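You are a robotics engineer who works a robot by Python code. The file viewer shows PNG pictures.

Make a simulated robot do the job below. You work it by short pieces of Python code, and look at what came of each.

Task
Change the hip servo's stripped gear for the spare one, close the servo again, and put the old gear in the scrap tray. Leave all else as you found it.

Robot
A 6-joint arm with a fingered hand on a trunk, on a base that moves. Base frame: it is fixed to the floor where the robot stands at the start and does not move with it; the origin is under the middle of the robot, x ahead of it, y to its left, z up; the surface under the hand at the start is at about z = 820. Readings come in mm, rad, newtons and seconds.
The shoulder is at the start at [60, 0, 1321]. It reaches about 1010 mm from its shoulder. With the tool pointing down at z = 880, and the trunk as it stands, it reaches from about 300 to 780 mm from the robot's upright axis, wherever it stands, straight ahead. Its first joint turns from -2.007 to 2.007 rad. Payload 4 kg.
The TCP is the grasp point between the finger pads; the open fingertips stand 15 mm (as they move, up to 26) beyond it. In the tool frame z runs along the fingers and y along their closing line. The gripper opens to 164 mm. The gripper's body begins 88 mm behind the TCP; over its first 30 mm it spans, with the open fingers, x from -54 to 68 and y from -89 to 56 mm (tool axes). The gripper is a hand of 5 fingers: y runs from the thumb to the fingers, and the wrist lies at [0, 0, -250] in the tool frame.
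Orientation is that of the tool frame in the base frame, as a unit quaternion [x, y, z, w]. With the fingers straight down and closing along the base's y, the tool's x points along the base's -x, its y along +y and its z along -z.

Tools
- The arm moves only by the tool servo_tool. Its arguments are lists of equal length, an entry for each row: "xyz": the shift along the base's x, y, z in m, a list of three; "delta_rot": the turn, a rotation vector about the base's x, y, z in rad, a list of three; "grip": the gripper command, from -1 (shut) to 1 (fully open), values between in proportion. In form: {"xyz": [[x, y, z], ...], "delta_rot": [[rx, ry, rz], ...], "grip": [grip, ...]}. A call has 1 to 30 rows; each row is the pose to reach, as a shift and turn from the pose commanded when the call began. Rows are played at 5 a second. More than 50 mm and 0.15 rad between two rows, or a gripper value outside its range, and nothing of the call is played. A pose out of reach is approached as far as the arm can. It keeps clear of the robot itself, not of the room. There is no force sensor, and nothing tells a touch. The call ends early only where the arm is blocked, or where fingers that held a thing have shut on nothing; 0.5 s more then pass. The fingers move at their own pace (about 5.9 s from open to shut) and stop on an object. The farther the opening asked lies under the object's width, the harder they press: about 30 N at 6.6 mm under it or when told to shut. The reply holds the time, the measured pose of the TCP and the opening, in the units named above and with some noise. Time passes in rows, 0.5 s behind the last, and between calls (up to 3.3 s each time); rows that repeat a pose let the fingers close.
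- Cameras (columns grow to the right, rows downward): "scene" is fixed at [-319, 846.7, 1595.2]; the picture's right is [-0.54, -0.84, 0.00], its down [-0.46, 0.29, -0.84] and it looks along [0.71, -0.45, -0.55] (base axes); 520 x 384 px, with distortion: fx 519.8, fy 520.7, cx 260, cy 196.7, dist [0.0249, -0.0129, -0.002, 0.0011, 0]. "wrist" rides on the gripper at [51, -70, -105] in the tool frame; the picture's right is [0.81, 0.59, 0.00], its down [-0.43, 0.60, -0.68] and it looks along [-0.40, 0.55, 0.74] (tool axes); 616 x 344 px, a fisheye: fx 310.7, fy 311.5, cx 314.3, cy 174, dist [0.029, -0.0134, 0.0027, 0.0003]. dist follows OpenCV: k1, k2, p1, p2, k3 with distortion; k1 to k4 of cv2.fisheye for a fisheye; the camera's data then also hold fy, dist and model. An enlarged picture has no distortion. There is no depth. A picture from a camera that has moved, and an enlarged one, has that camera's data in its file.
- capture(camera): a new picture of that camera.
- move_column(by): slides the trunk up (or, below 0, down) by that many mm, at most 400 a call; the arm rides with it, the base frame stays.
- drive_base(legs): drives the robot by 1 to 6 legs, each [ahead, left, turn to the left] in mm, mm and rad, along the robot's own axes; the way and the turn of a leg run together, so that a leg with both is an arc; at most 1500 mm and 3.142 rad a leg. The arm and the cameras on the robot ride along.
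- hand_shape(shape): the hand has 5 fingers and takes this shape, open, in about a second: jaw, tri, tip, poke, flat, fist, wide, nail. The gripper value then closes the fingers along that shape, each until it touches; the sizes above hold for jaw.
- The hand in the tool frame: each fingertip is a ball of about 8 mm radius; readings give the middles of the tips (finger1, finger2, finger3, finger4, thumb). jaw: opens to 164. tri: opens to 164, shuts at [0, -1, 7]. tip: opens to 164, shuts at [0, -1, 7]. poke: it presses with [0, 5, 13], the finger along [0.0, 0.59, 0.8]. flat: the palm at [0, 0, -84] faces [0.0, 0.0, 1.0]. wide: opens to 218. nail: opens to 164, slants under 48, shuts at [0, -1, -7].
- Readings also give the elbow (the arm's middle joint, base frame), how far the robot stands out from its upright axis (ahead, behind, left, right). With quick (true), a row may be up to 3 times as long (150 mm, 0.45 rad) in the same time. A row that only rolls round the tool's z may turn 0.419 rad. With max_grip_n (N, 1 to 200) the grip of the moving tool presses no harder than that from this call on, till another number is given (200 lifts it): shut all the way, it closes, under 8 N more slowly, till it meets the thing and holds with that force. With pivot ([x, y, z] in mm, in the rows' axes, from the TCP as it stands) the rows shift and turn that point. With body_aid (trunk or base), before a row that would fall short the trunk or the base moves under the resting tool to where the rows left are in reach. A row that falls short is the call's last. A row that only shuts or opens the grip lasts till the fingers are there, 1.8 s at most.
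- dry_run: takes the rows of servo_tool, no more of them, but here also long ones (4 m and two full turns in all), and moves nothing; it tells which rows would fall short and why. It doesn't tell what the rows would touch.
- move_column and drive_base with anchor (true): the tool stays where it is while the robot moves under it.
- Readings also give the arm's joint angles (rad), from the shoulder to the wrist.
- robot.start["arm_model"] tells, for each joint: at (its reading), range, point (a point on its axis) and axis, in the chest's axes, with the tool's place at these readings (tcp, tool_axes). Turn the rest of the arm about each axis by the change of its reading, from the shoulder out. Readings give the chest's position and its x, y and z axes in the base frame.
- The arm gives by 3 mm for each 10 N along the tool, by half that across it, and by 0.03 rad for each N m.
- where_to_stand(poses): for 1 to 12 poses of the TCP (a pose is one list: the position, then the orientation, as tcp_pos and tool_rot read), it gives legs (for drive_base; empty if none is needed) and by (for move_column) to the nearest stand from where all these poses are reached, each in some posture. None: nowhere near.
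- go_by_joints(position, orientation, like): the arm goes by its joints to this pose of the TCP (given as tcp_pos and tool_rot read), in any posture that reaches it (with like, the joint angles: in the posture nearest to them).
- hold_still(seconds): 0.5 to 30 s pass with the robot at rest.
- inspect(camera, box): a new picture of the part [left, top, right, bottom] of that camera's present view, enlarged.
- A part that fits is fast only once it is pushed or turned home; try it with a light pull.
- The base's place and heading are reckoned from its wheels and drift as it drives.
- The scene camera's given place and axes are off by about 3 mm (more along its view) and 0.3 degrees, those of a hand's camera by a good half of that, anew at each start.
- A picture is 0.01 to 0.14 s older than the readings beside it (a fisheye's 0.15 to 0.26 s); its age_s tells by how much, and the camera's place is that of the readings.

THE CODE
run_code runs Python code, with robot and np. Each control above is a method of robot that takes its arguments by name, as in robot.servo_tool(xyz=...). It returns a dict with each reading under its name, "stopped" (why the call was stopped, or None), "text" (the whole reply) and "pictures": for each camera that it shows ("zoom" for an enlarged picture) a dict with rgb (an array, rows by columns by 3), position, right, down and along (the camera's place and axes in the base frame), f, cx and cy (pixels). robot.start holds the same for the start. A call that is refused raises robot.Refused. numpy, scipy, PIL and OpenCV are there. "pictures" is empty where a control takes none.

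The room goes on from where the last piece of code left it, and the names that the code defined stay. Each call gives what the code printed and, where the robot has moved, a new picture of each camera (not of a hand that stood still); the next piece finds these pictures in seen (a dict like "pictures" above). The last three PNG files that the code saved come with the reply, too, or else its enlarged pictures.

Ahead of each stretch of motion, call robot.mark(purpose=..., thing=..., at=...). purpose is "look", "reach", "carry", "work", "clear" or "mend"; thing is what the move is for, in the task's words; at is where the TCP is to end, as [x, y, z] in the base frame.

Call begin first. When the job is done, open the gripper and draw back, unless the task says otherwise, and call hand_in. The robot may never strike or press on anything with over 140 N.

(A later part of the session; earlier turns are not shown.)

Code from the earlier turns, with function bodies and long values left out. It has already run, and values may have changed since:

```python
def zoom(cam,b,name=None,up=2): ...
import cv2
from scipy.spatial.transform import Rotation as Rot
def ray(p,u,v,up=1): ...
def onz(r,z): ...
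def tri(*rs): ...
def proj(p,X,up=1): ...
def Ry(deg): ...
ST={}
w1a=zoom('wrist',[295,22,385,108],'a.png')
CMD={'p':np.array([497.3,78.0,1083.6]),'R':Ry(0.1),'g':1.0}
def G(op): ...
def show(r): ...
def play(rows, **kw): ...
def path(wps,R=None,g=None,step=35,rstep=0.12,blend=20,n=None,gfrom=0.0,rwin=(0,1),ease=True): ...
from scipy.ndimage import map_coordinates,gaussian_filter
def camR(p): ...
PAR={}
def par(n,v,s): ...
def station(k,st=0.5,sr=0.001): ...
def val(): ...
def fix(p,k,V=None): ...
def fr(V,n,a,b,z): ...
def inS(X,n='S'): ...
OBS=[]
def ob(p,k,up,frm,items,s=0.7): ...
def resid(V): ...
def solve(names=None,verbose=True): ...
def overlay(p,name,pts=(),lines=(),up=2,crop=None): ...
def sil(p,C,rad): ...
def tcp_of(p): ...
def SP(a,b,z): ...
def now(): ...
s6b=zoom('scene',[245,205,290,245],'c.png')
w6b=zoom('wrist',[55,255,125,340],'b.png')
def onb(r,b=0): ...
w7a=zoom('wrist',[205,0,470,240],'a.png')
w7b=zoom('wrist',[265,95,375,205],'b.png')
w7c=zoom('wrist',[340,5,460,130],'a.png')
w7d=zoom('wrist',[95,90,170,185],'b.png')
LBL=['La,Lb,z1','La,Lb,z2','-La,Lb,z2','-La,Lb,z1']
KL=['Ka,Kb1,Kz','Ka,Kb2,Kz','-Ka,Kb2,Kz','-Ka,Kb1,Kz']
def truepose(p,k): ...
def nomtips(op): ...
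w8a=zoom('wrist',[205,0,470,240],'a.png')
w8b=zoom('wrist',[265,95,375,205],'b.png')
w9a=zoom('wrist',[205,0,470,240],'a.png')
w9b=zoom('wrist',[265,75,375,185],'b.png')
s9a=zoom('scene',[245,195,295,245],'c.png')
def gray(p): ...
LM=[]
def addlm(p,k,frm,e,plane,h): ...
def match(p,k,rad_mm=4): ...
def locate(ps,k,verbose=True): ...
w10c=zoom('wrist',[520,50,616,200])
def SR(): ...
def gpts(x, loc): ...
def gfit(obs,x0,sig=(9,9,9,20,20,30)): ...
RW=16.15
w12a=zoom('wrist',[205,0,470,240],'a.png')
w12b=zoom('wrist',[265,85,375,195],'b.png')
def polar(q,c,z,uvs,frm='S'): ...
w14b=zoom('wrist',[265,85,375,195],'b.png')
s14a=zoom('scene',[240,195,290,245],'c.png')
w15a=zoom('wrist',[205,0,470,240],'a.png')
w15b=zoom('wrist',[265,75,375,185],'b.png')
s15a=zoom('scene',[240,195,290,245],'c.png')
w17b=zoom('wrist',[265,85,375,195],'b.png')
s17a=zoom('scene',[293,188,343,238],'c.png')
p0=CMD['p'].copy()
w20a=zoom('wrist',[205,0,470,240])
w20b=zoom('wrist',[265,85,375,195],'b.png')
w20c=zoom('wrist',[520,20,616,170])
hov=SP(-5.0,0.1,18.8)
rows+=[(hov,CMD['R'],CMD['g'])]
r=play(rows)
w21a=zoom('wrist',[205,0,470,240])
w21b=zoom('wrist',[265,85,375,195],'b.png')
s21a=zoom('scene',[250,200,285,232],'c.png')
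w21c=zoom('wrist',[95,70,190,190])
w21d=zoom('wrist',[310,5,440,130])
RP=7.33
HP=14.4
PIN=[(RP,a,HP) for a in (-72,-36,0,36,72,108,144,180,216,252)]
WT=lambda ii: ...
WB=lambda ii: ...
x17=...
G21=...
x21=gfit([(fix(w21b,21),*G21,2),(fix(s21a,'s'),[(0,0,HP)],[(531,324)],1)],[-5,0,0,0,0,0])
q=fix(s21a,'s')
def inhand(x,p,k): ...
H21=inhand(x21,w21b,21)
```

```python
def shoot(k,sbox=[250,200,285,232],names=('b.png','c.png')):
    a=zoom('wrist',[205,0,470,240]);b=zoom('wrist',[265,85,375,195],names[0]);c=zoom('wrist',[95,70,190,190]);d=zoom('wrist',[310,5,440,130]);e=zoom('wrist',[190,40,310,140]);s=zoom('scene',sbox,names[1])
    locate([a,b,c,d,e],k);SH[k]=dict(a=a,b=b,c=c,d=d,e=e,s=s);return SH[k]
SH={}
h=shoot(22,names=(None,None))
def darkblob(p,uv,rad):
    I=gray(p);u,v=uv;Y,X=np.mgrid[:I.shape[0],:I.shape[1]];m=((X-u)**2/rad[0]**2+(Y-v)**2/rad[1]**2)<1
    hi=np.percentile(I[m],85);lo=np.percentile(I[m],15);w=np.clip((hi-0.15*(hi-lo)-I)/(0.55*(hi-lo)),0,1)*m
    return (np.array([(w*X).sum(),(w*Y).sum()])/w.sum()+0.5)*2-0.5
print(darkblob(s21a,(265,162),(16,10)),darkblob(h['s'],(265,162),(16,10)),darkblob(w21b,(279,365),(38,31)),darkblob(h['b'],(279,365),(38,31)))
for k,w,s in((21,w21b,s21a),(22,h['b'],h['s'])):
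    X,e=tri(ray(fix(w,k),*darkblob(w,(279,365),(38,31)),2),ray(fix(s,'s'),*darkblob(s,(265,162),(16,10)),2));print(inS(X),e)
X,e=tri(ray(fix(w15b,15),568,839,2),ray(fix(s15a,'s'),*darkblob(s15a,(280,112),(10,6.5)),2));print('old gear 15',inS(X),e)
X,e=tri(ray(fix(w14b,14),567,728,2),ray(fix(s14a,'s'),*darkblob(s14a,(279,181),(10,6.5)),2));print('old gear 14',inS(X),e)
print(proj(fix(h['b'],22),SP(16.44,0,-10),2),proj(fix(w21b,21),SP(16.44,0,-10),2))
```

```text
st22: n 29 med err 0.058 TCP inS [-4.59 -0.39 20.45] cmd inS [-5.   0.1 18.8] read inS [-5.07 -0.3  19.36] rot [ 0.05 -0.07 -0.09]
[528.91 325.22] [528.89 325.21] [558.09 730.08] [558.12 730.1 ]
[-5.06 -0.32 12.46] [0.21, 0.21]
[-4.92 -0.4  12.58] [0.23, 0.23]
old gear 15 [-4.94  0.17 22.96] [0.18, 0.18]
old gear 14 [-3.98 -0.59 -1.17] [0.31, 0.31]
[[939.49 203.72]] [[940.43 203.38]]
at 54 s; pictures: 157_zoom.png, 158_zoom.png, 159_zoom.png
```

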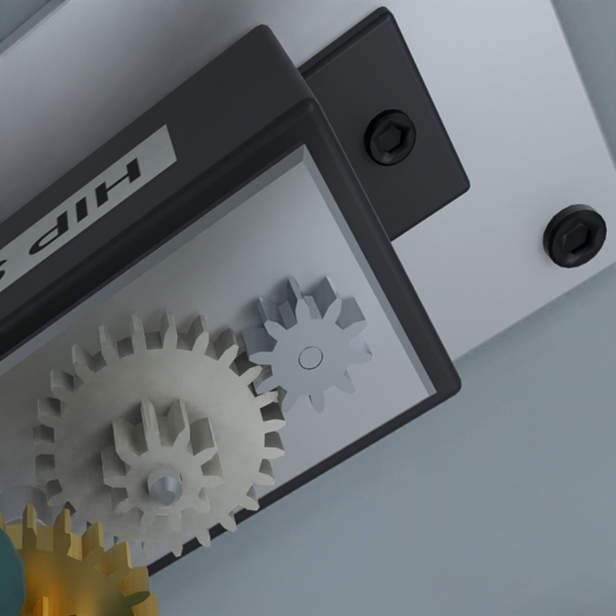

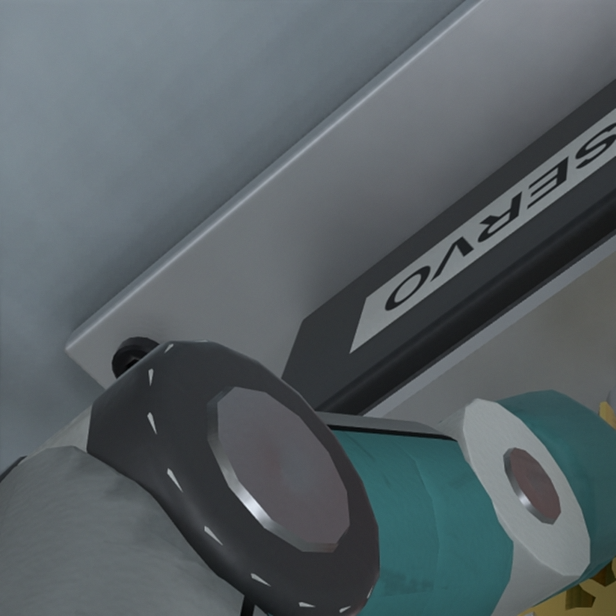

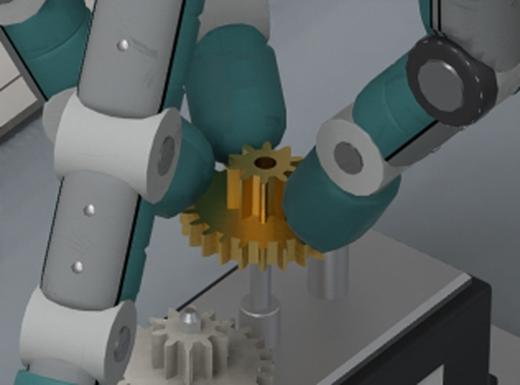

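```python
def reg(pa,pb):
    # offset, in pb's pixels, between pa warped into pb and pb
    s=pb['f']/pa['f'];M=np.array([[s,0,pb['cx']-s*pa['cx']],[0,s,pb['cy']-s*pa['cy']]],np.float32)
    A=gaussian_filter(gray(pa),0.5/s).astype(np.float32);Bi=gray(pb).astype(np.float32)
    cc,W=cv2.findTransformECC(A,Bi,M.copy(),cv2.MOTION_AFFINE,(3,100,1e-7),None,1)
    c=np.array([A.shape[1]/2,A.shape[0]/2,1]);print('s',round(s,3),'cc',round(cc,3),'shift',W@c-M@c,'scale',np.round(W[0,0]/s,5),np.round(W[1,1]/s,5),'-> c0',(W@c-M@c)/(1-s))
reg(h['b'],h['a']);reg(h['d'],h['a'])
sA=zoom('scene',[220,190,310,275]);reg(h['s'],sA)
sB=zoom('scene',[243,215,293,262]);reg(sB,sA)
```

```text
s 0.36 cc 0.993 shift [-0.13 -0.03] scale 1.00101 1.00099 -> c0 [-0.2  -0.05]
s 0.483 cc 0.998 shift [-0.26 -0.14] scale 0.99968 0.99875 -> c0 [-0.51 -0.26]
s 0.376 cc 0.985 shift [-0.18 -0.27] scale 0.99993 0.99927 -> c0 [-0.29 -0.44]
s 0.552 cc 0.99 shift [-0.24 -0.26] scale 0.99944 0.9989 -> c0 [-0.54 -0.59]
at 54 s; pictures: 160_zoom.png, 161_zoom.png
```

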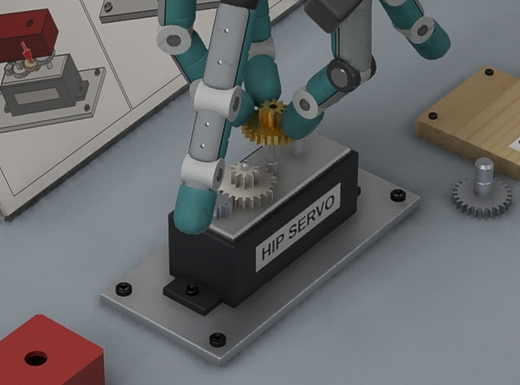

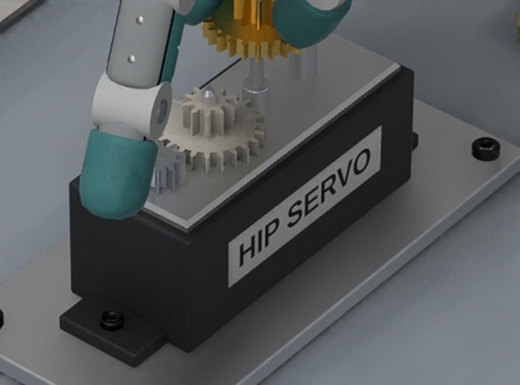

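```python
_fix0=fix
def fix(p,k,V=None):
    q=_fix0(p,k,V);q['cx']=p['cx']-0.5;q['cy']=p['cy']-0.5;return q
for i,o in enumerate(OBS): OBS[i]=o[:4]+(o[4]-0.4,)+o[5:]
for n,v in dict(rp=1.95,rt=1.0,cz=1.8,rs=3.9,zbs=-21,zos=-14.4,zop=-2.2,rm=1.5).items(): par(n,v,0.5)
par('GW',[13.45,0.8,14.9,0.72,16.15,0.25,5.0],0.3);par('GP',[4.7,0.68,6.2,0.68,7.33,0.25,14.4],0.3)
def toW(V,P): y=V['Syaw'];return np.asarray(P)@np.array([[-np.sin(y),np.cos(y),0],[np.cos(y),np.sin(y),0],[0,0,1]])+V['S']
def toS(V,X): y=V['Syaw'];return (np.asarray(X)-V['S'])@np.array([[-np.sin(y),np.cos(y),0],[np.cos(y),np.sin(y),0],[0,0,1]]).T
def seg(A,B,n,m=0.06):
    A=np.array(A,float);B=np.array(B,float);t=np.linspace(m,1-m,n)[:,None];return np.c_[A+(B-A)*t,np.tile((B-A)/np.linalg.norm(B-A),(n,1))]
def circ(c,r,n,a0=0,a1=2*np.pi):
    t=a0+(a1-a0)*(np.arange(n)+.5)/n;return np.c_[c[0]+r*np.cos(t),c[1]+r*np.sin(t),c[2]+0*t,-np.sin(t),np.cos(t),0*t]
def cyl(c,r,z0,z1,cam,n):
    an=np.arctan2(cam[1]-c[1],cam[0]-c[0]);d=np.arccos(r/np.hypot(cam[1]-c[1],cam[0]-c[0]))
    return np.vstack([seg([c[0]+r*np.cos(an+s*d),c[1]+r*np.sin(an+s*d),z0],[c[0]+r*np.cos(an+s*d),c[1]+r*np.sin(an+s*d),z1],n) for s in(1,-1)])
def e_servo(V,cam):
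    g=type('o',(),V);L=[[g.La,g.Lb,g.z1],[g.La,g.Lb,g.z2],[-g.La,g.Lb,g.z2],[-g.La,g.Lb,g.z1]];D=[[g.Ld,-g.Wd,g.zd],[g.Ld,g.Wd,g.zd],[-g.Ld,g.Wd,g.zd],[-g.Ld,-g.Wd,g.zd]]
    E=[seg(L[i],L[(i+1)%4],n) for i,n in enumerate((10,20,10,20))]+[seg(D[0],D[1],14),seg(D[3],D[0],20)]
    E+=[circ([g.aw,0,g.zwp],g.rt,10),cyl([g.aw,0],g.rp,-13.8,g.zwp-g.cz,cam,2)]
    return np.vstack(E)
def e_btip(V,cam): return circ([V['ab'],0,V['zbp']],V['rt'],12)
def e_pin(a,zs,zp):
    def f(V,cam):
        an=np.arctan2(cam[1],cam[0]-V[a])
        return np.vstack([cyl([V[a],0],V['rp'],V[zs],V[zp]-V['cz'],cam,8),cyl([V[a],0],V['rs'],V['zd'],V[zs]-.5,cam,6),circ([V[a],0,V[zp]],V['rt'],8)])
    return f
e_bpin=e_pin('ab','zbs','zbp');e_opin=e_pin('sa','zos','zop')
def teeth(P,n,ph,z):
    r0,w0,r1,w1,r2,w2=P[:6];E=[seg([r0,s*w0,z],[r1,s*w1,z],1,.5) for s in(1,-1)]+[seg([r1,s*w1,z],[r2,s*w2,z],1,.5) for s in(1,-1)]
    E.append(circ([0,0,z],r0,1,0,2*np.pi/n));E=np.vstack(E);out=[]
    an=np.radians(ph)+2*np.pi*np.arange(n)/n;c=np.cos(an)[:,None];s=np.sin(an)[:,None];o=np.ones_like(c)
    return np.stack([c*E[:,0]-s*E[:,1],s*E[:,0]+c*E[:,1],o*E[:,2],c*E[:,3]-s*E[:,4],s*E[:,3]+c*E[:,4],o*E[:,5]],-1).reshape(-1,6)
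def gR(x): return Rot.from_rotvec(np.radians([-x[4],x[3],0])).as_matrix()@cv2.Rodrigues(np.array([0,0,np.radians(x[5])]))[0]
def place(E,x): R=gR(x);return np.c_[E[:,:3]@R.T+x[:3],E[:,3:]@R.T]
def hidden(E,cam,r,z0,z1):
    hid=np.zeros(len(E),bool)
    for z in np.linspace(z0,z1,8):
        t=(z-E[:,2])/(cam[2]-E[:,2]);Q=E[:,:2]+(cam[:2]-E[:,:2])*t[:,None];hid|=(t>1e-4)&(np.hypot(Q[:,0],Q[:,1])<r)
    return hid
par('rh',2.15,0.3)
def e_gear(n):
    def f(V,cam):
        x=V[n];c=gR(x).T@(cam-x[:3]);W=teeth(V['GW'],24,7.5,V['GW'][6])
        E=np.vstack([teeth(V['GP'],10,0,V['GP'][6]),circ([0,0,V['GP'][6]],V['rh'],20),W]);f.hid=hidden(E,c,7.4,5,V['GP'][6]-.01)
        return place(E,x)
    return f
EIM=[]
def addim(p,k,fs): EIM.append(dict(p=p,k=k,fs=fs));return EIM[-1]
def epts(im,V):
    q=fix(im['p'],im['k'],V);cam=toS(V,q['position']);Es=[f(V,cam) for f in im['fs']]
    hid=np.concatenate([getattr(f,'hid',np.zeros(len(E),bool)) for f,E in zip(im['fs'],Es)]);return q,np.vstack(Es),hid
def find(im,rad_mm):
    V=val();q,E,hid=epts(im,V);X=toW(V,E[:,:3]);uv=proj(q,X);t=proj(q,toW(V,E[:,:3]+0.05*E[:,3:]))-uv;t/=np.linalg.norm(t,axis=1,keepdims=True);n=np.c_[-t[:,1],t[:,0]]
    if 'G' not in im:
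        I=(im['p']['rgb']/255.)*255;im['G']=[(gaussian_filter(I[...,c],0.9,order=(0,1)),gaussian_filter(I[...,c],0.9,order=(1,0))) for c in range(3)]
    sc=q['f']/((X-q['position'])@q['along']);rad=np.maximum(rad_mm*np.abs(sc),1.6);s=np.linspace(-1,1,41)[None]*rad[:,None];gn=0;gt=0
    for gx,gy in im['G']:
        a=b=0
        for o in(-1,0,1):
            co=[uv[:,1:2]+s*n[:,1:2]+o*t[:,1:2],uv[:,0:1]+s*n[:,0:1]+o*t[:,0:1]];ax=map_coordinates(gx,co,order=3,prefilter=False);ay=map_coordinates(gy,co,order=3,prefilter=False)
            a=a+(ax*n[:,0:1]+ay*n[:,1:2])/3;b=b+(ax*t[:,0:1]+ay*t[:,1:2])/3
        gn=gn+a*a;gt=gt+b*b
    j=gn.argmax(1);i=np.arange(len(j));H,W=im['p']['rgb'].shape[:2]
    ok=(~hid)&(sc>0)&(j>0)&(j<40)&(gn[i,j]>3.0**2)&(gt[i,j]<0.12*gn[i,j])&(uv.min(1)>4)&(uv[:,0]<W-5)&(uv[:,1]<H-5)
    im.update(ok=ok,n=n[ok],tgt=(uv+s[i,j][:,None]*n)[ok],w=1/np.hypot(0.25,0.03*sc[ok]))
def eres(V,ims=None):
    out=[]
    for im in (ims or EIM):
        q,E,_=epts(im,V);out.append(((proj(q,toW(V,E[im['ok'],:3]))-im['tgt'])*im['n']).sum(1)*im['w'])
    return np.concatenate(out)
def esolve(names,ims,rads=(0.7,0.4,0.25),extra=None,verbose=None):
    def setx(x):
        i=0
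        for n in names: m=len(PAR[n][0]);PAR[n][0]=x[i:i+m].copy();i+=m
    def f(x):
        setx(x);V=val();return np.concatenate([eres(V,ims)]+([extra(V)] if extra else [])+[(PAR[n][0]-PAR[n][1])/PAR[n][2] for n in names])
    x=np.concatenate([PAR[n][0] for n in names]);sg=np.concatenate([PAR[n][2] for n in names])
    for rad in rads:
        for im in ims: find(im,rad)
        f0=f(x);J=np.zeros((len(f0),len(x)))
        for j in range(len(x)): d=np.zeros(len(x));d[j]=1e-5;J[:,j]=(f(x+d)-f0)/1e-5
        dx=np.zeros(len(x))
        for it in range(15):
            e=f0+J@dx;w=1/(1+(e/(4 if it<3 else 1.5))**2);w[-len(x):]=1;Hh=J.T@(J*w[:,None]);dx=-np.linalg.solve(Hh,J.T@(w*f0))
        x=x+dx;setx(x)
    sd=np.sqrt(np.diag(np.linalg.inv(Hh)));i=0
    for n in names:
        m=len(PAR[n][0])
        if verbose is None or n in verbose: print(n,np.round(PAR[n][0],4 if n[0]=='r' or 'yaw' in n else 2).tolist(),'+-',np.round(sd[i:i+m],2).tolist())
        i+=m
    print('edges',[int(im['ok'].sum()) for im in ims],'median',np.median(np.abs(eres(val(),ims))).round(2))
def eshow(im,name,up=2,crop=None):
    V=val();q,E,hid=epts(im,V);E=E[~hid];overlay(q,name,lines=[toW(V,np.array([e[:3]-.35*e[3:],e[:3]+.35*e[3:]])) for e in E],up=up,crop=crop)
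par('g22',[-4.5,-0.6,-1,-0.9,-0.1,0.4],5);par('g17',x17,5)
for p,k,fs in [(w7a,7,[e_servo,e_btip]),(w7c,7,[e_servo,e_btip]),(w7b,7,[e_btip]),(w8a,8,[e_servo,e_btip]),(w8b,8,[e_btip]),(w9a,9,[e_servo,e_btip]),(w9b,9,[e_servo,e_btip,e_opin]),(w12a,12,[e_servo,e_btip]),(w12b,12,[e_servo,e_btip,e_opin]),(w15a,15,[e_servo]),(w15b,15,[e_servo,e_bpin]),(w6b,6,[e_servo,e_btip]),(w10c,10,[e_servo]),
  (s6b,'s',[e_servo,e_btip]),(s9a,'s',[e_servo,e_opin]),(s15a,'s',[e_servo,e_bpin,e_opin]),(sB,'s',[e_servo,e_bpin]),(w17b,17,[e_gear('g17')]),(h['a'],22,[e_servo]),(h['d'],22,[e_servo]),(h['e'],22,[e_servo]),(h['b'],22,[e_servo,e_gear('g22')]),(h['s'],'s',[e_servo,e_bpin,e_gear('g22')])]: addim(p,k,fs)
import time;t0=time.time()
esolve(['GW','GP','rh','g17'],[EIM[17]])
names=[n for n in PAR if not(n[0] in 'tr' and n[1:].isdigit() and int(n[1:]) not in (0,1,2,3,4,5,6,7,8,9,10,12,15,22))]
esolve(names,EIM,extra=lambda V:resid(V)*0.6,verbose=['S','Syaw','st','sr','aw','ab','sa','zwp','zbp','zop','rp','rt','rs','rh','GW','GP','g22','g17','Ld','Wd','zd','La','Lb']);print(time.time()-t0)
print(inS(truepose(h['a'],22)[0]));eshow(EIM[-2],'a.png');eshow(EIM[-1],'b.png');eshow(EIM[15],'c.png')
```

```text
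GW [13.47, 0.79, 14.93, 0.8, 16.18, 0.33, 5.2] +- [0.19, 0.18, 0.29, 0.19, 0.29, 0.22, 0.22]
GP [4.74, 0.77, 6.23, 0.83, 7.36, 0.32, 14.2] +- [0.07, 0.19, 0.28, 0.18, 0.28, 0.21, 0.22]
rh [2.1376] +- [0.03]
g17 [-170.21, -29.74, -66.36, 0.03, -0.07, -0.08] +- [0.75, 1.04, 1.74, 0.05, 0.08, 0.03]
edges [144] median 0.27
st [-5.11, -0.19, -0.15] +- [1.75, 1.62, 1.32]
sr [0.0, 0.0, 0.01] +- [0.0, 0.0, 0.0]
S [487.76, 319.32, 896.66] +- [0.31, 0.29, 0.47]
Syaw [0.3269] +- [0.0]
sa [-26.54] +- [0.06]
aw [16.5] +- [0.04]
ab [-5.01] +- [0.03]
zwp [-10.13] +- [0.16]
zbp [-4.66] +- [0.16]
Ld [47.65] +- [0.09]
Wd [17.65] +- [0.04]
zd [-29.06] +- [0.17]
La [35.06] +- [0.07]
Lb [-22.32] +- [0.05]
rp [2.0109] +- [0.01]
rt [1.0058] +- [0.01]
rs [4.0006] +- [0.01]
zop [-2.2] +- [0.17]
GW [13.49, 0.78, 14.94, 0.8, 16.18, 0.35, 5.21] +- [0.03, 0.18, 0.29, 0.18, 0.29, 0.2, 0.21]
GP [4.75, 0.77, 6.23, 0.84, 7.36, 0.32, 14.2] +- [0.01, 0.18, 0.28, 0.18, 0.28, 0.21, 0.21]
rh [2.1466] +- [0.01]
g22 [-4.17, -1.06, -0.99, -1.36, 0.68, 0.39] +- [0.06, 0.05, 0.28, 0.07, 0.07, 0.04]
g17 [-169.99, -30.08, -66.15, 0.01, 0.05, -0.02] +- [0.26, 0.37, 0.45, 0.06, 0.07, 0.04]
edges [101, 70, 9, 109, 9, 106, 32, 81, 55, 96, 32, 66, 49, 83, 101, 122, 106, 145, 96, 56, 42, 123, 108] median 0.3
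8.790900468826294
[-4.57 -0.55 20.33]
at 54 s; pictures: a.png, b.png, c.png
```

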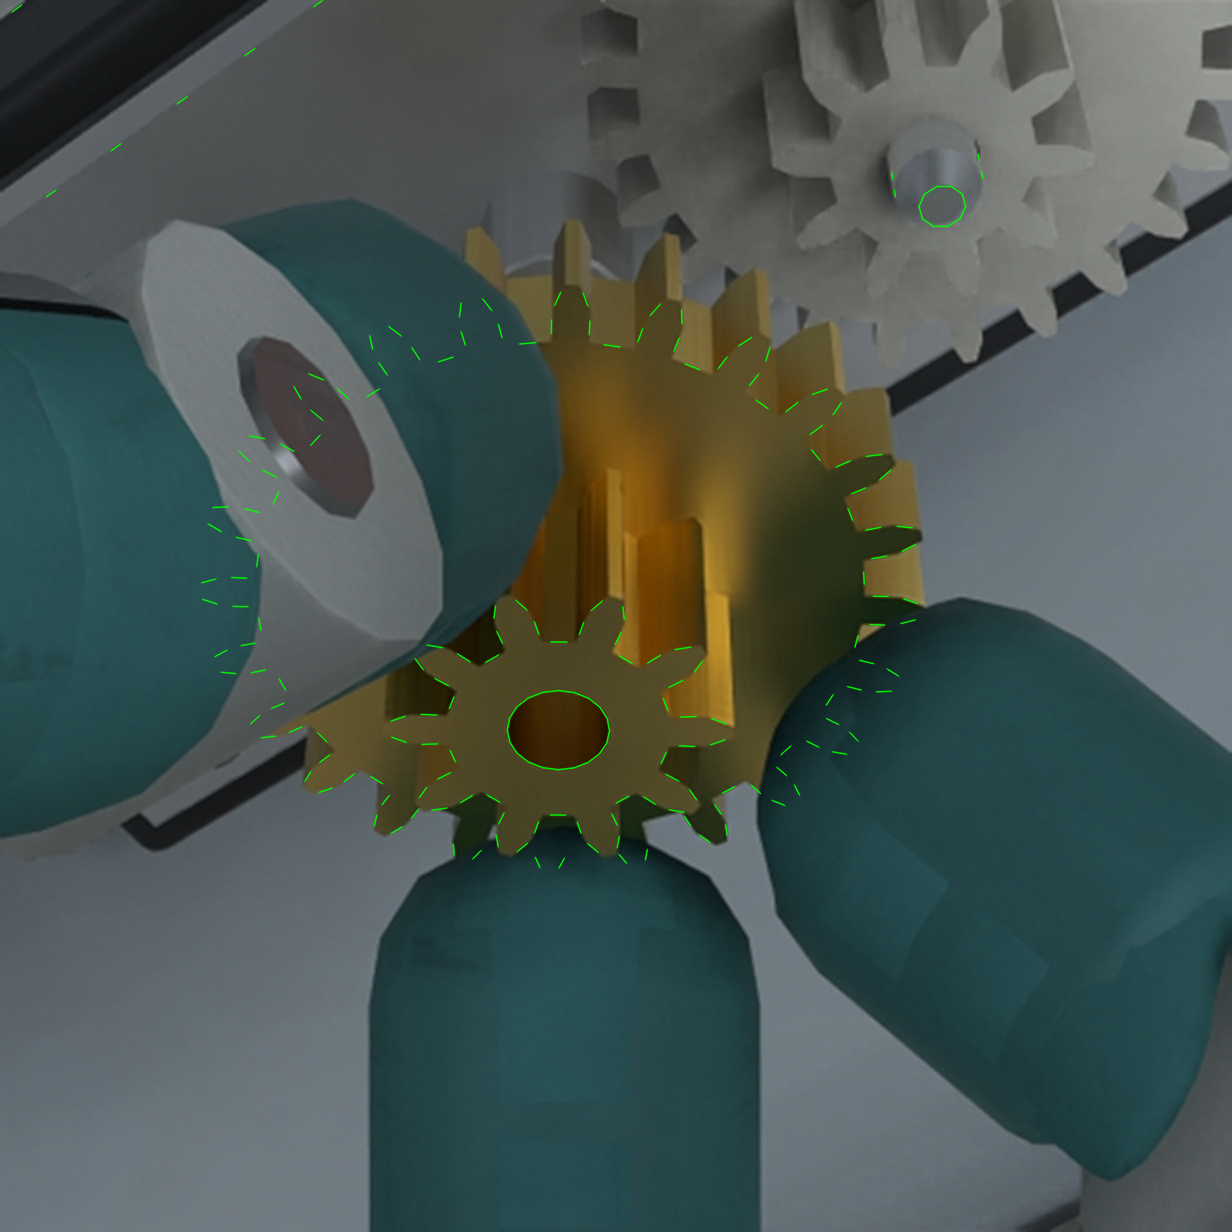

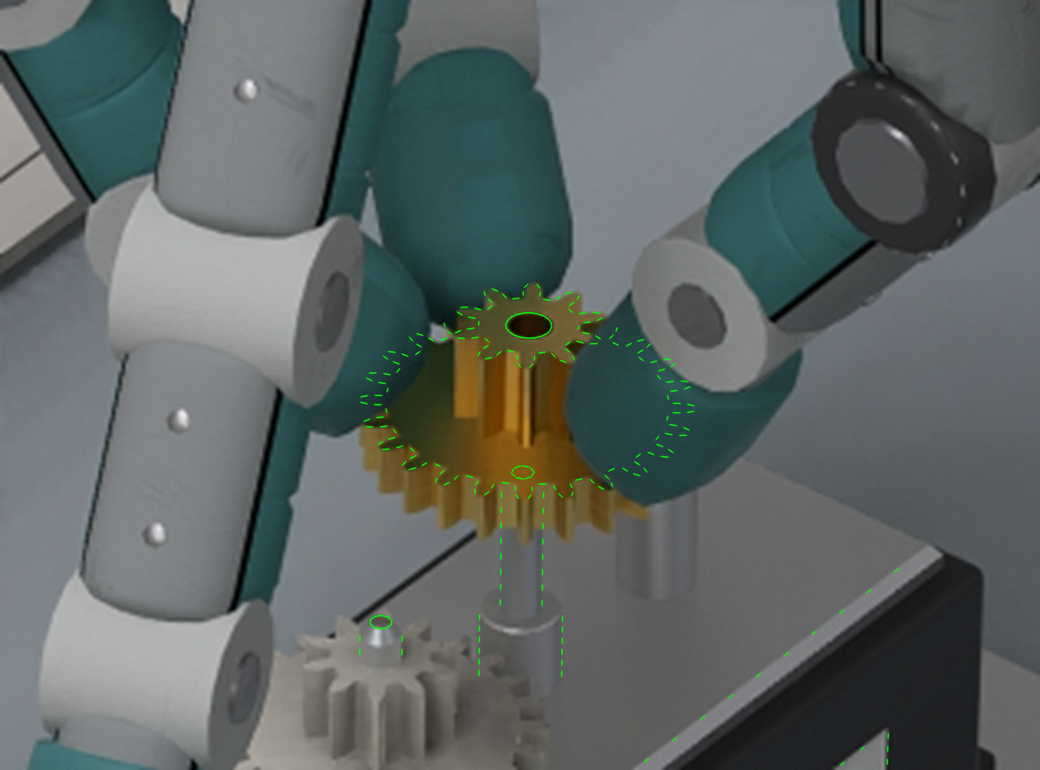

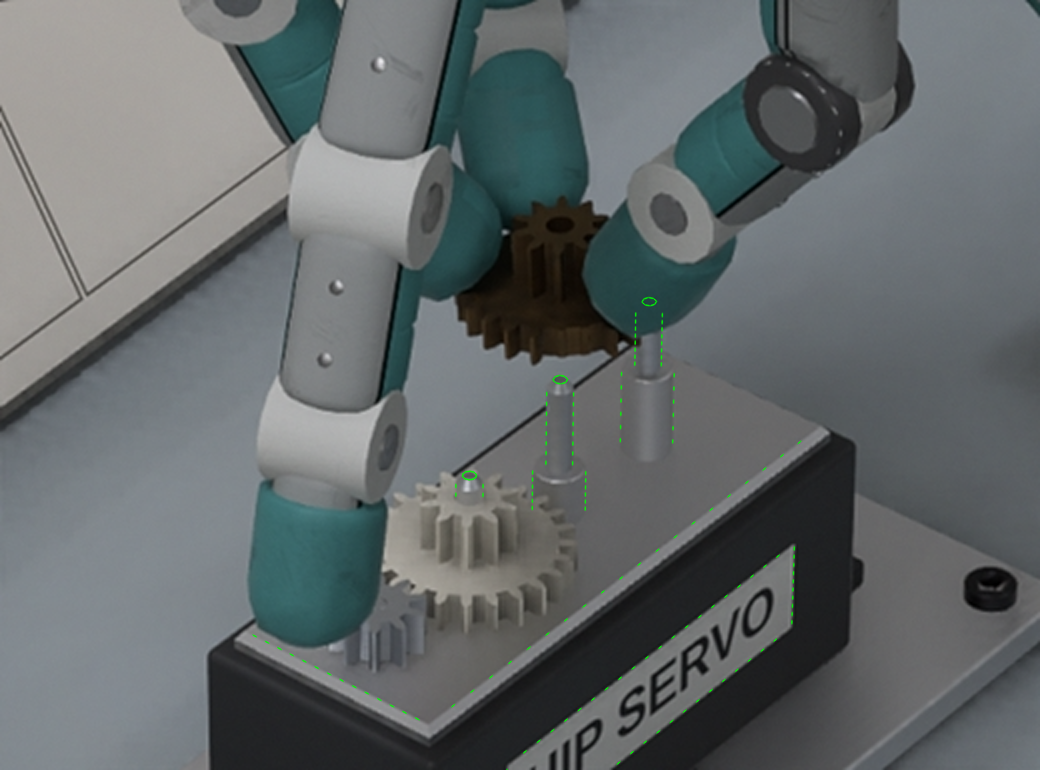

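```python
LM.clear()
for e in LBL+['20,Lb,-50','-20,Lb,-50','0,Lb,-50']: addlm(w8a,8,'S',e,'b',6)
addlm(w7c,7,'S','am,0,zm','z',3.5);addlm(w7c,7,'S','Ld,-Wd,zd','z',3);addlm(w7c,7,'S','Ld,Wd,zd','z',2);addlm(w9a,9,'S','-Ld,-Wd,zd','z',3)
addlm(w9a,9,'S','sa_,sb_,sz-1.5','z',6);addlm(w9a,9,'S','-sa_,-sb_,sz-1.5','z',6.5);addlm(w9a,9,'S','-Lp,-Wp,zp','z',5);addlm(w15a,15,'S','Lp,Wp,zp','z',5)
addlm(w7c,7,'S','aw,0,zwp-1','z',2.6)
for e in KL+['10,-26,Kz','-10,-26,Kz']: addlm(w7d,7,'B',e,'z',3.2 if 'Ka' in e else 5)
for e in ['Bs,Bs,Bz-1','-Bs,Bs,Bz-1']: addlm(w1a,1,'B',e,'z',4.5)
def xfromR(R,c):
    n=R[:,2];l=np.degrees(np.arccos(n[2]))*n[:2]/(np.hypot(*n[:2])+1e-12);x=np.r_[c,l,0];Z_=gR(x).T@R;x[5]=np.degrees(np.arctan2(Z_[1,0],Z_[0,0]));return x
def carry(x,k0,k1):
    V=val();M=SR();T0,R0_=truepose(SH[k0]['a'],k0);T1,R1=truepose(SH[k1]['a'],k1);D=R1@R0_.T
    return xfromR(M.T@D@M@gR(x),toS(V,T1+D@(toW(V,x[:3])-T0)))
def measure(k,k0=None,x0=None,efun=None,rads=(0.7,0.4,0.25),show_=False,**kw):
    h=SH[k] if k in SH else shoot(k,**kw);n=f'g{k}';par(n,carry(val()[f'g{k0}'],k0,k) if x0 is None else x0,3);efun=efun or e_gear
    ims=[dict(p=h[c],k=k,fs=[e_servo]) for c in 'ade']+[dict(p=h['b'],k=k,fs=[e_servo,efun(n)]),dict(p=h['s'],k='s',fs=[efun(n)])]
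    print('pred',PAR[n][0]);esolve([n,f't{k}',f'r{k}'],ims,rads=rads,verbose=[n]);print('TCP',inS(truepose(h['a'],k)[0]),'cmd',inS(CMD['p']));h['ims']=ims
    if show_: eshow(ims[-2],'b.png');eshow(ims[-1],'c.png')
    return val()[n]
def goal(x,xt,rot=True):
    V=val();M=SR();D=M@gR(xt)@gR(x).T@M.T if rot else np.eye(3);C=toW(V,x[:3])
    return toW(V,np.array(xt[:3],float))+D@(CMD['p']-C),Rot.from_matrix(D)*CMD['R']
p,R=goal(val()['g22'],[-5.01,0,-3.4,0,0,0])
r=play(path([p],R=R,n=2));ST[23]=r
x=measure(23,22)
```

```text
t 54.2 tcp [491.3, 316.2, 914.9] cmd [490.2  314.78 913.47] roterr [ 0.37 -0.1  -0.48] open 13.9 stopped None
 tips [[11.1, 13.9, 7.4], [-10.6, 14.0, 8.5], [0.0, -14.9, 6.9]] chest z 1320.4
st23: n 28 med err 0.044 TCP inS [-5.52  0.67 18.08] cmd inS [-5.09  0.85 16.81] read inS [-4.45  1.73 17.44] rot [-0.62 -1.07 -0.03]
pred [-5.49  0.34 -3.23 -0.36  0.21  0.38]
g23 [-5.8, 0.81, -4.18, -0.28, 0.22, 0.37] +- [0.04, 0.04, 0.04, 0.06, 0.05, 0.04]
edges [95, 58, 42, 122, 89] median 0.36
TCP [-5.46  0.66 17.86] cmd [-5.09  0.85 16.81]
at 54 s; pictures: scene, wrist, b.png, c.png
```

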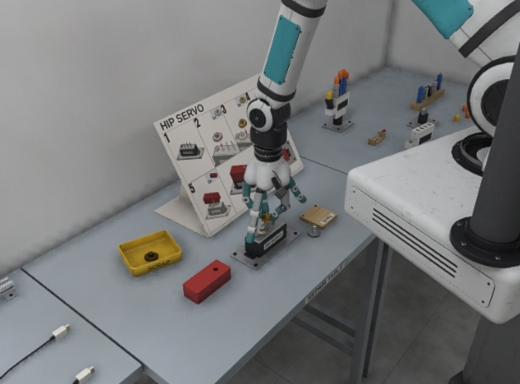

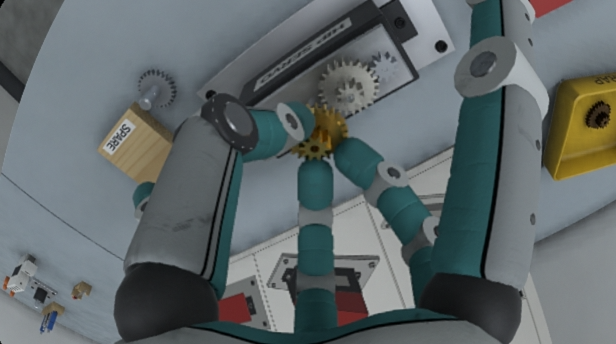

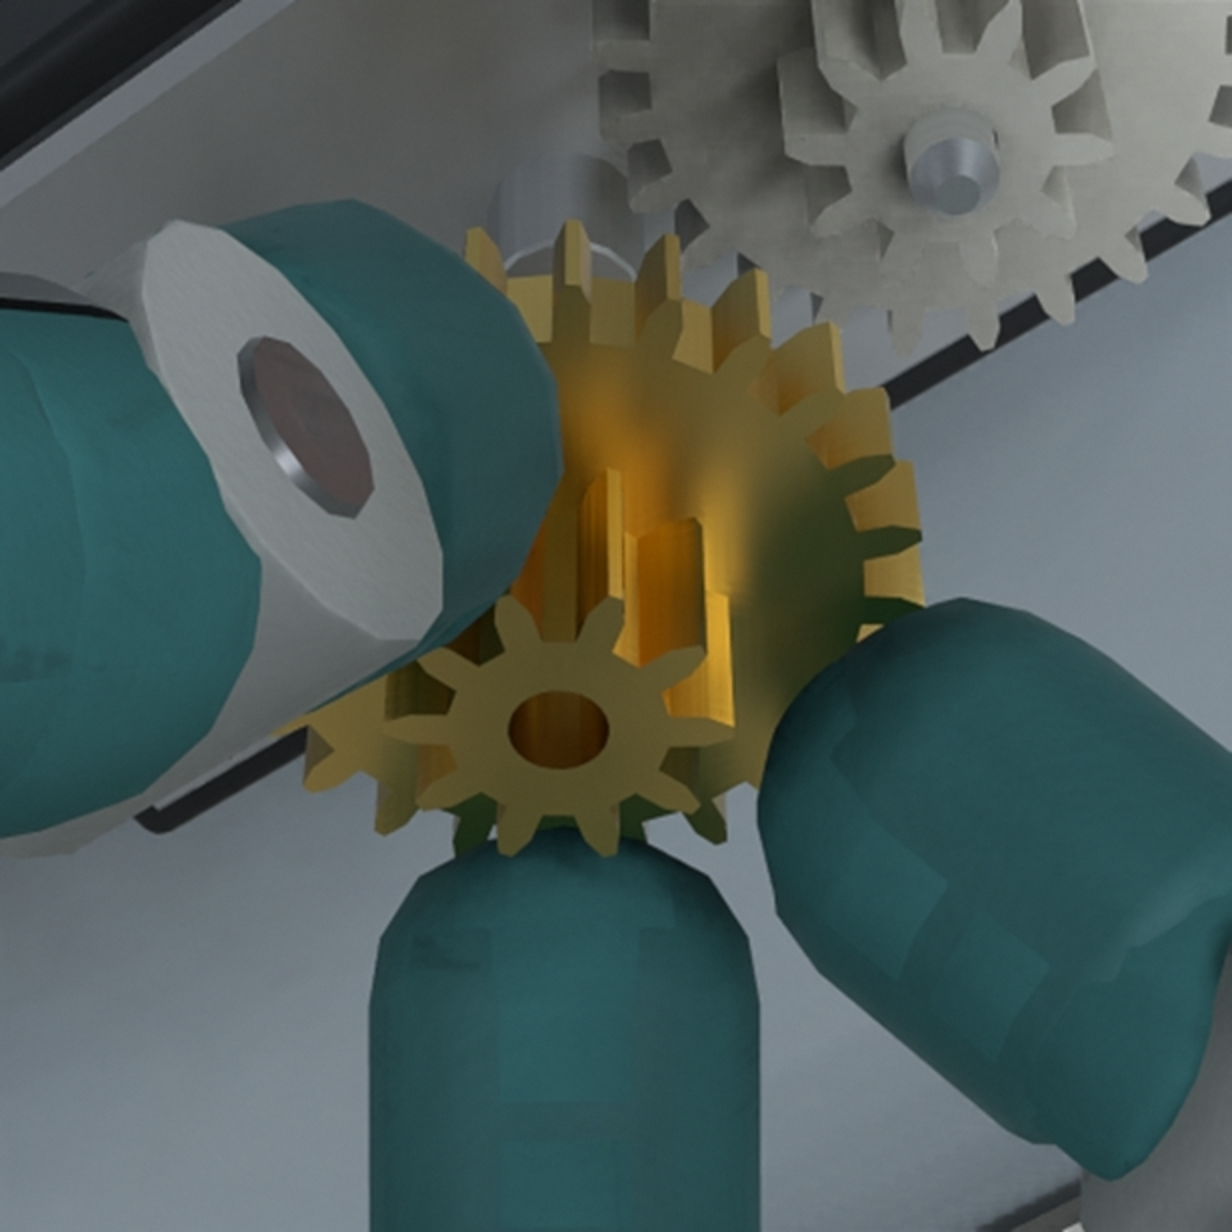

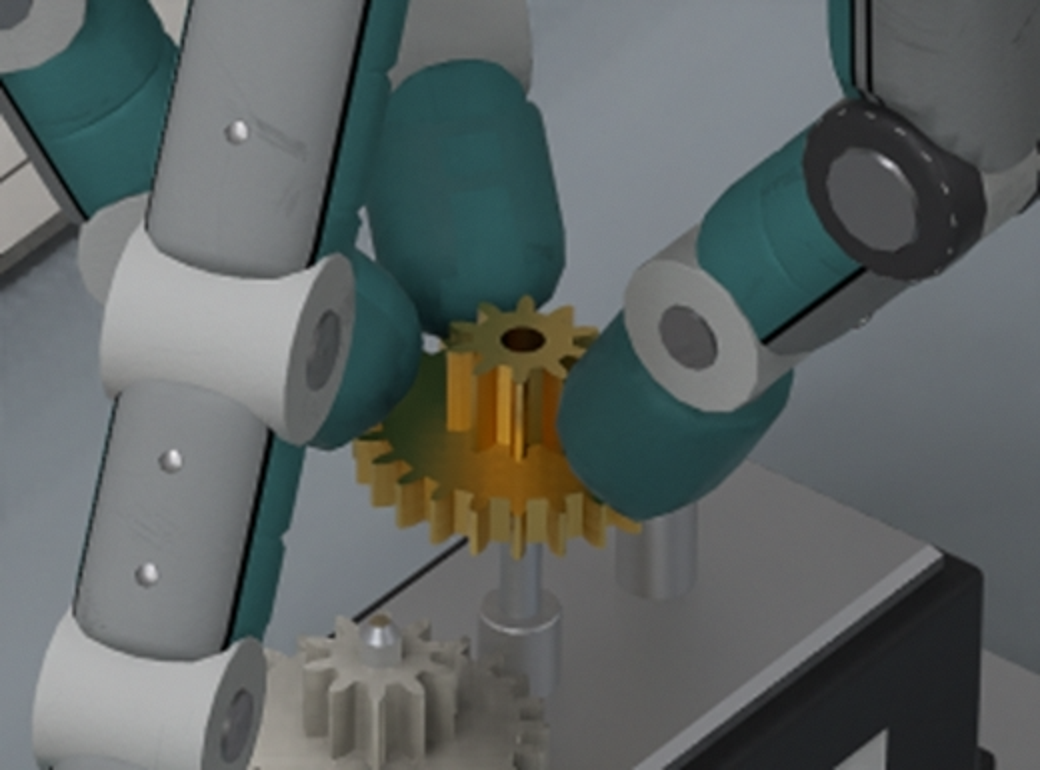

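```python
x=measure(24,22,names=(None,'c.png'))
for k in (22,23,24): print(k,inhand(val()[f'g{k}'],SH[k]['a'],k)[0],darkblob(SH[k]['s'],(265,162) if k==22 else (261,170),(16,10)))
```

```text
st24: n 28 med err 0.045 TCP inS [-5.52  0.68 18.08] cmd inS [-5.09  0.85 16.81] read inS [-4.45  1.73 17.44] rot [-0.62 -1.07 -0.03]
pred [-5.49  0.34 -3.24 -0.36  0.21  0.38]
g24 [-5.84, 0.84, -4.21, -0.28, 0.23, 0.37] +- [0.04, 0.04, 0.04, 0.06, 0.05, 0.04]
edges [94, 58, 42, 120, 90] median 0.36
TCP [-5.47  0.65 17.91] cmd [-5.09  0.85 16.81]
22 [ 0.37 -0.63 21.31] [528.89 325.21]
23 [ 0.04 -0.2  22.04] [521.6  339.47]
24 [ 0.01 -0.15 22.12] [521.64 339.46]
at 54 s; pictures: c.png
```

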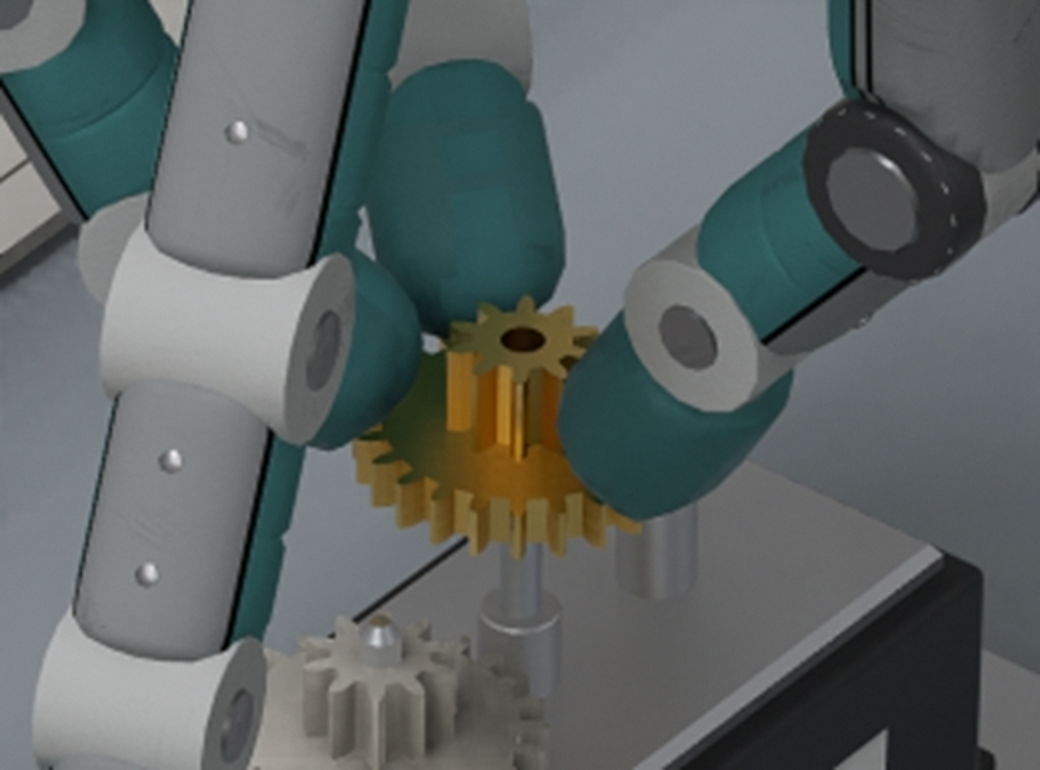

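```python
r=robot.hold_still(seconds=0.5);show(r)
x=measure(25,22,names=(None,'c.png'))
for k in (25,): print(k,inhand(val()[f'g{k}'],SH[k]['a'],k)[0],darkblob(SH[k]['s'],(261,170),(16,10)))
```

```text
t 54.7 tcp [491.3, 316.1, 914.9] cmd [490.2  314.78 913.47] roterr [ 0.37 -0.1  -0.48] open 13.9 stopped None
 tips [[11.1, 13.9, 7.4], [-10.6, 14.0, 8.5], [0.0, -14.9, 6.9]] chest z 1320.4
st25: n 28 med err 0.048 TCP inS [-5.27  0.55 17.55] cmd inS [-5.09  0.85 16.81] read inS [-4.53  1.69 17.42] rot [-0.69 -1.1  -0.02]
pred [-5.27  0.22 -3.77 -0.28  0.2   0.37]
g25 [-5.06, 0.05, -3.38, -0.33, 0.22, 0.35] +- [0.03, 0.03, 0.03, 0.06, 0.05, 0.04]
edges [97, 58, 42, 121, 93] median 0.53
TCP [-5.2   0.54 17.66] cmd [-5.09  0.85 16.81]
25 [ 0.52 -0.79 21.03] [522.16 338.58]
at 55 s; pictures: scene, wrist, c.png
```

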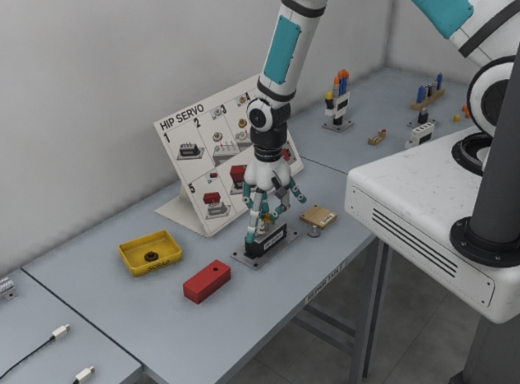

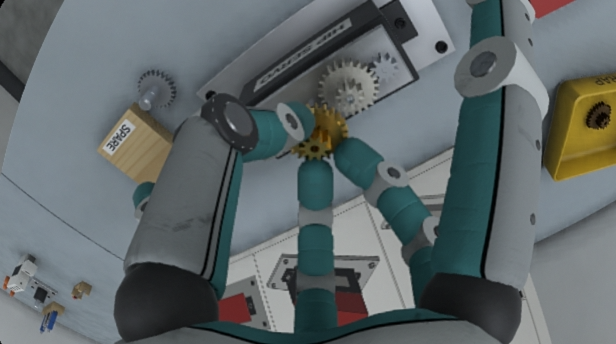

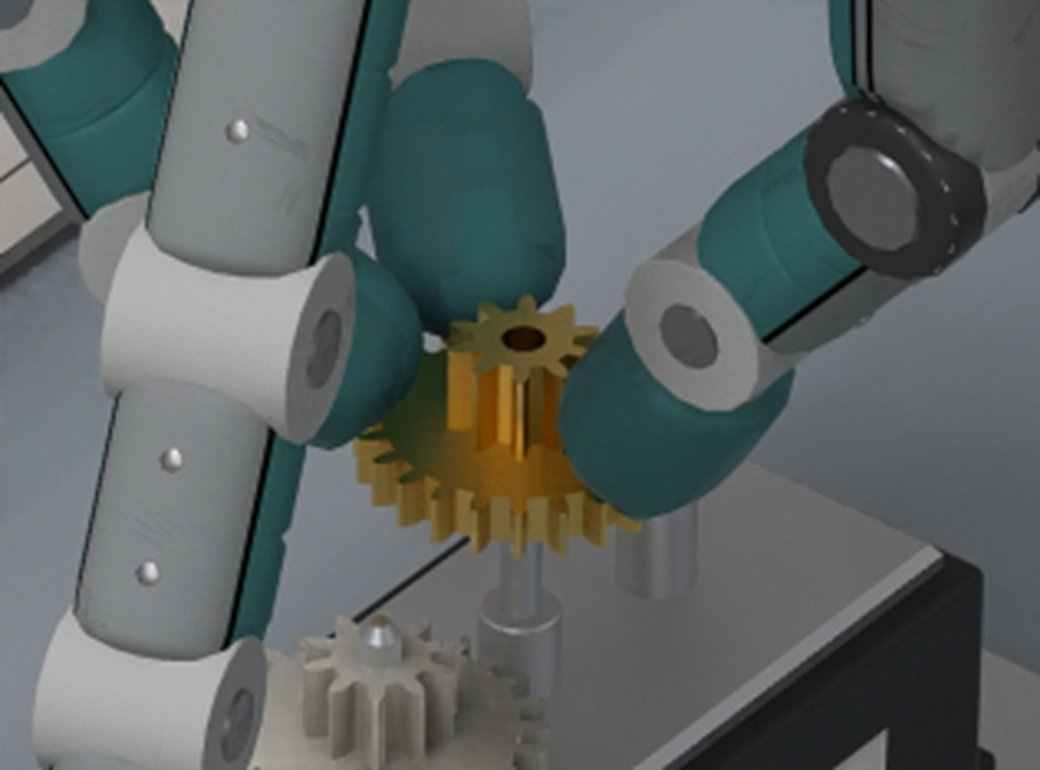

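```python
p0=CMD['p'].copy()
robot.mark(purpose='work',thing='spare gear',at=(p0-[0,0,18]).tolist())
r=play([(p0-[0,0,z],CMD['R'],CMD['g']) for z in (1,2,3,4.5,6.5,8.3,9)]);ST[26]=r
x=measure(26,25);print(inhand(x,SH[26]['a'],26)[0])
```

```text
t 56.3 tcp [491.7, 317.3, 904.7] cmd [490.2  314.78 904.47] roterr [ 0.34  0.06 -0.48] open 14.0 stopped None
 tips [[11.1, 13.9, 7.4], [-10.6, 14.0, 8.5], [0.0, -14.9, 6.9]] chest z 1320.4
st26: n 27 med err 0.047 TCP inS [-5.16  0.75  9.32] cmd inS [-5.09  0.85  7.81] read inS [-5.25  1.51  8.88] rot [-0.7  -1.13 -0.  ]
pred [ -5.02   0.28 -11.72  -0.34   0.19   0.39]
g26 [-5.1, 0.38, -11.96, -0.44, 0.12, 0.35] +- [0.03, 0.04, 0.06, 0.06, 0.06, 0.03]
edges [94, 57, 41, 133, 9] median 0.3
TCP [-5.11  0.75  9.32] cmd [-5.09  0.85  7.81]
[ 0.4  -0.69 21.27]
at 56 s; pictures: scene, wrist, b.png, c.png
```

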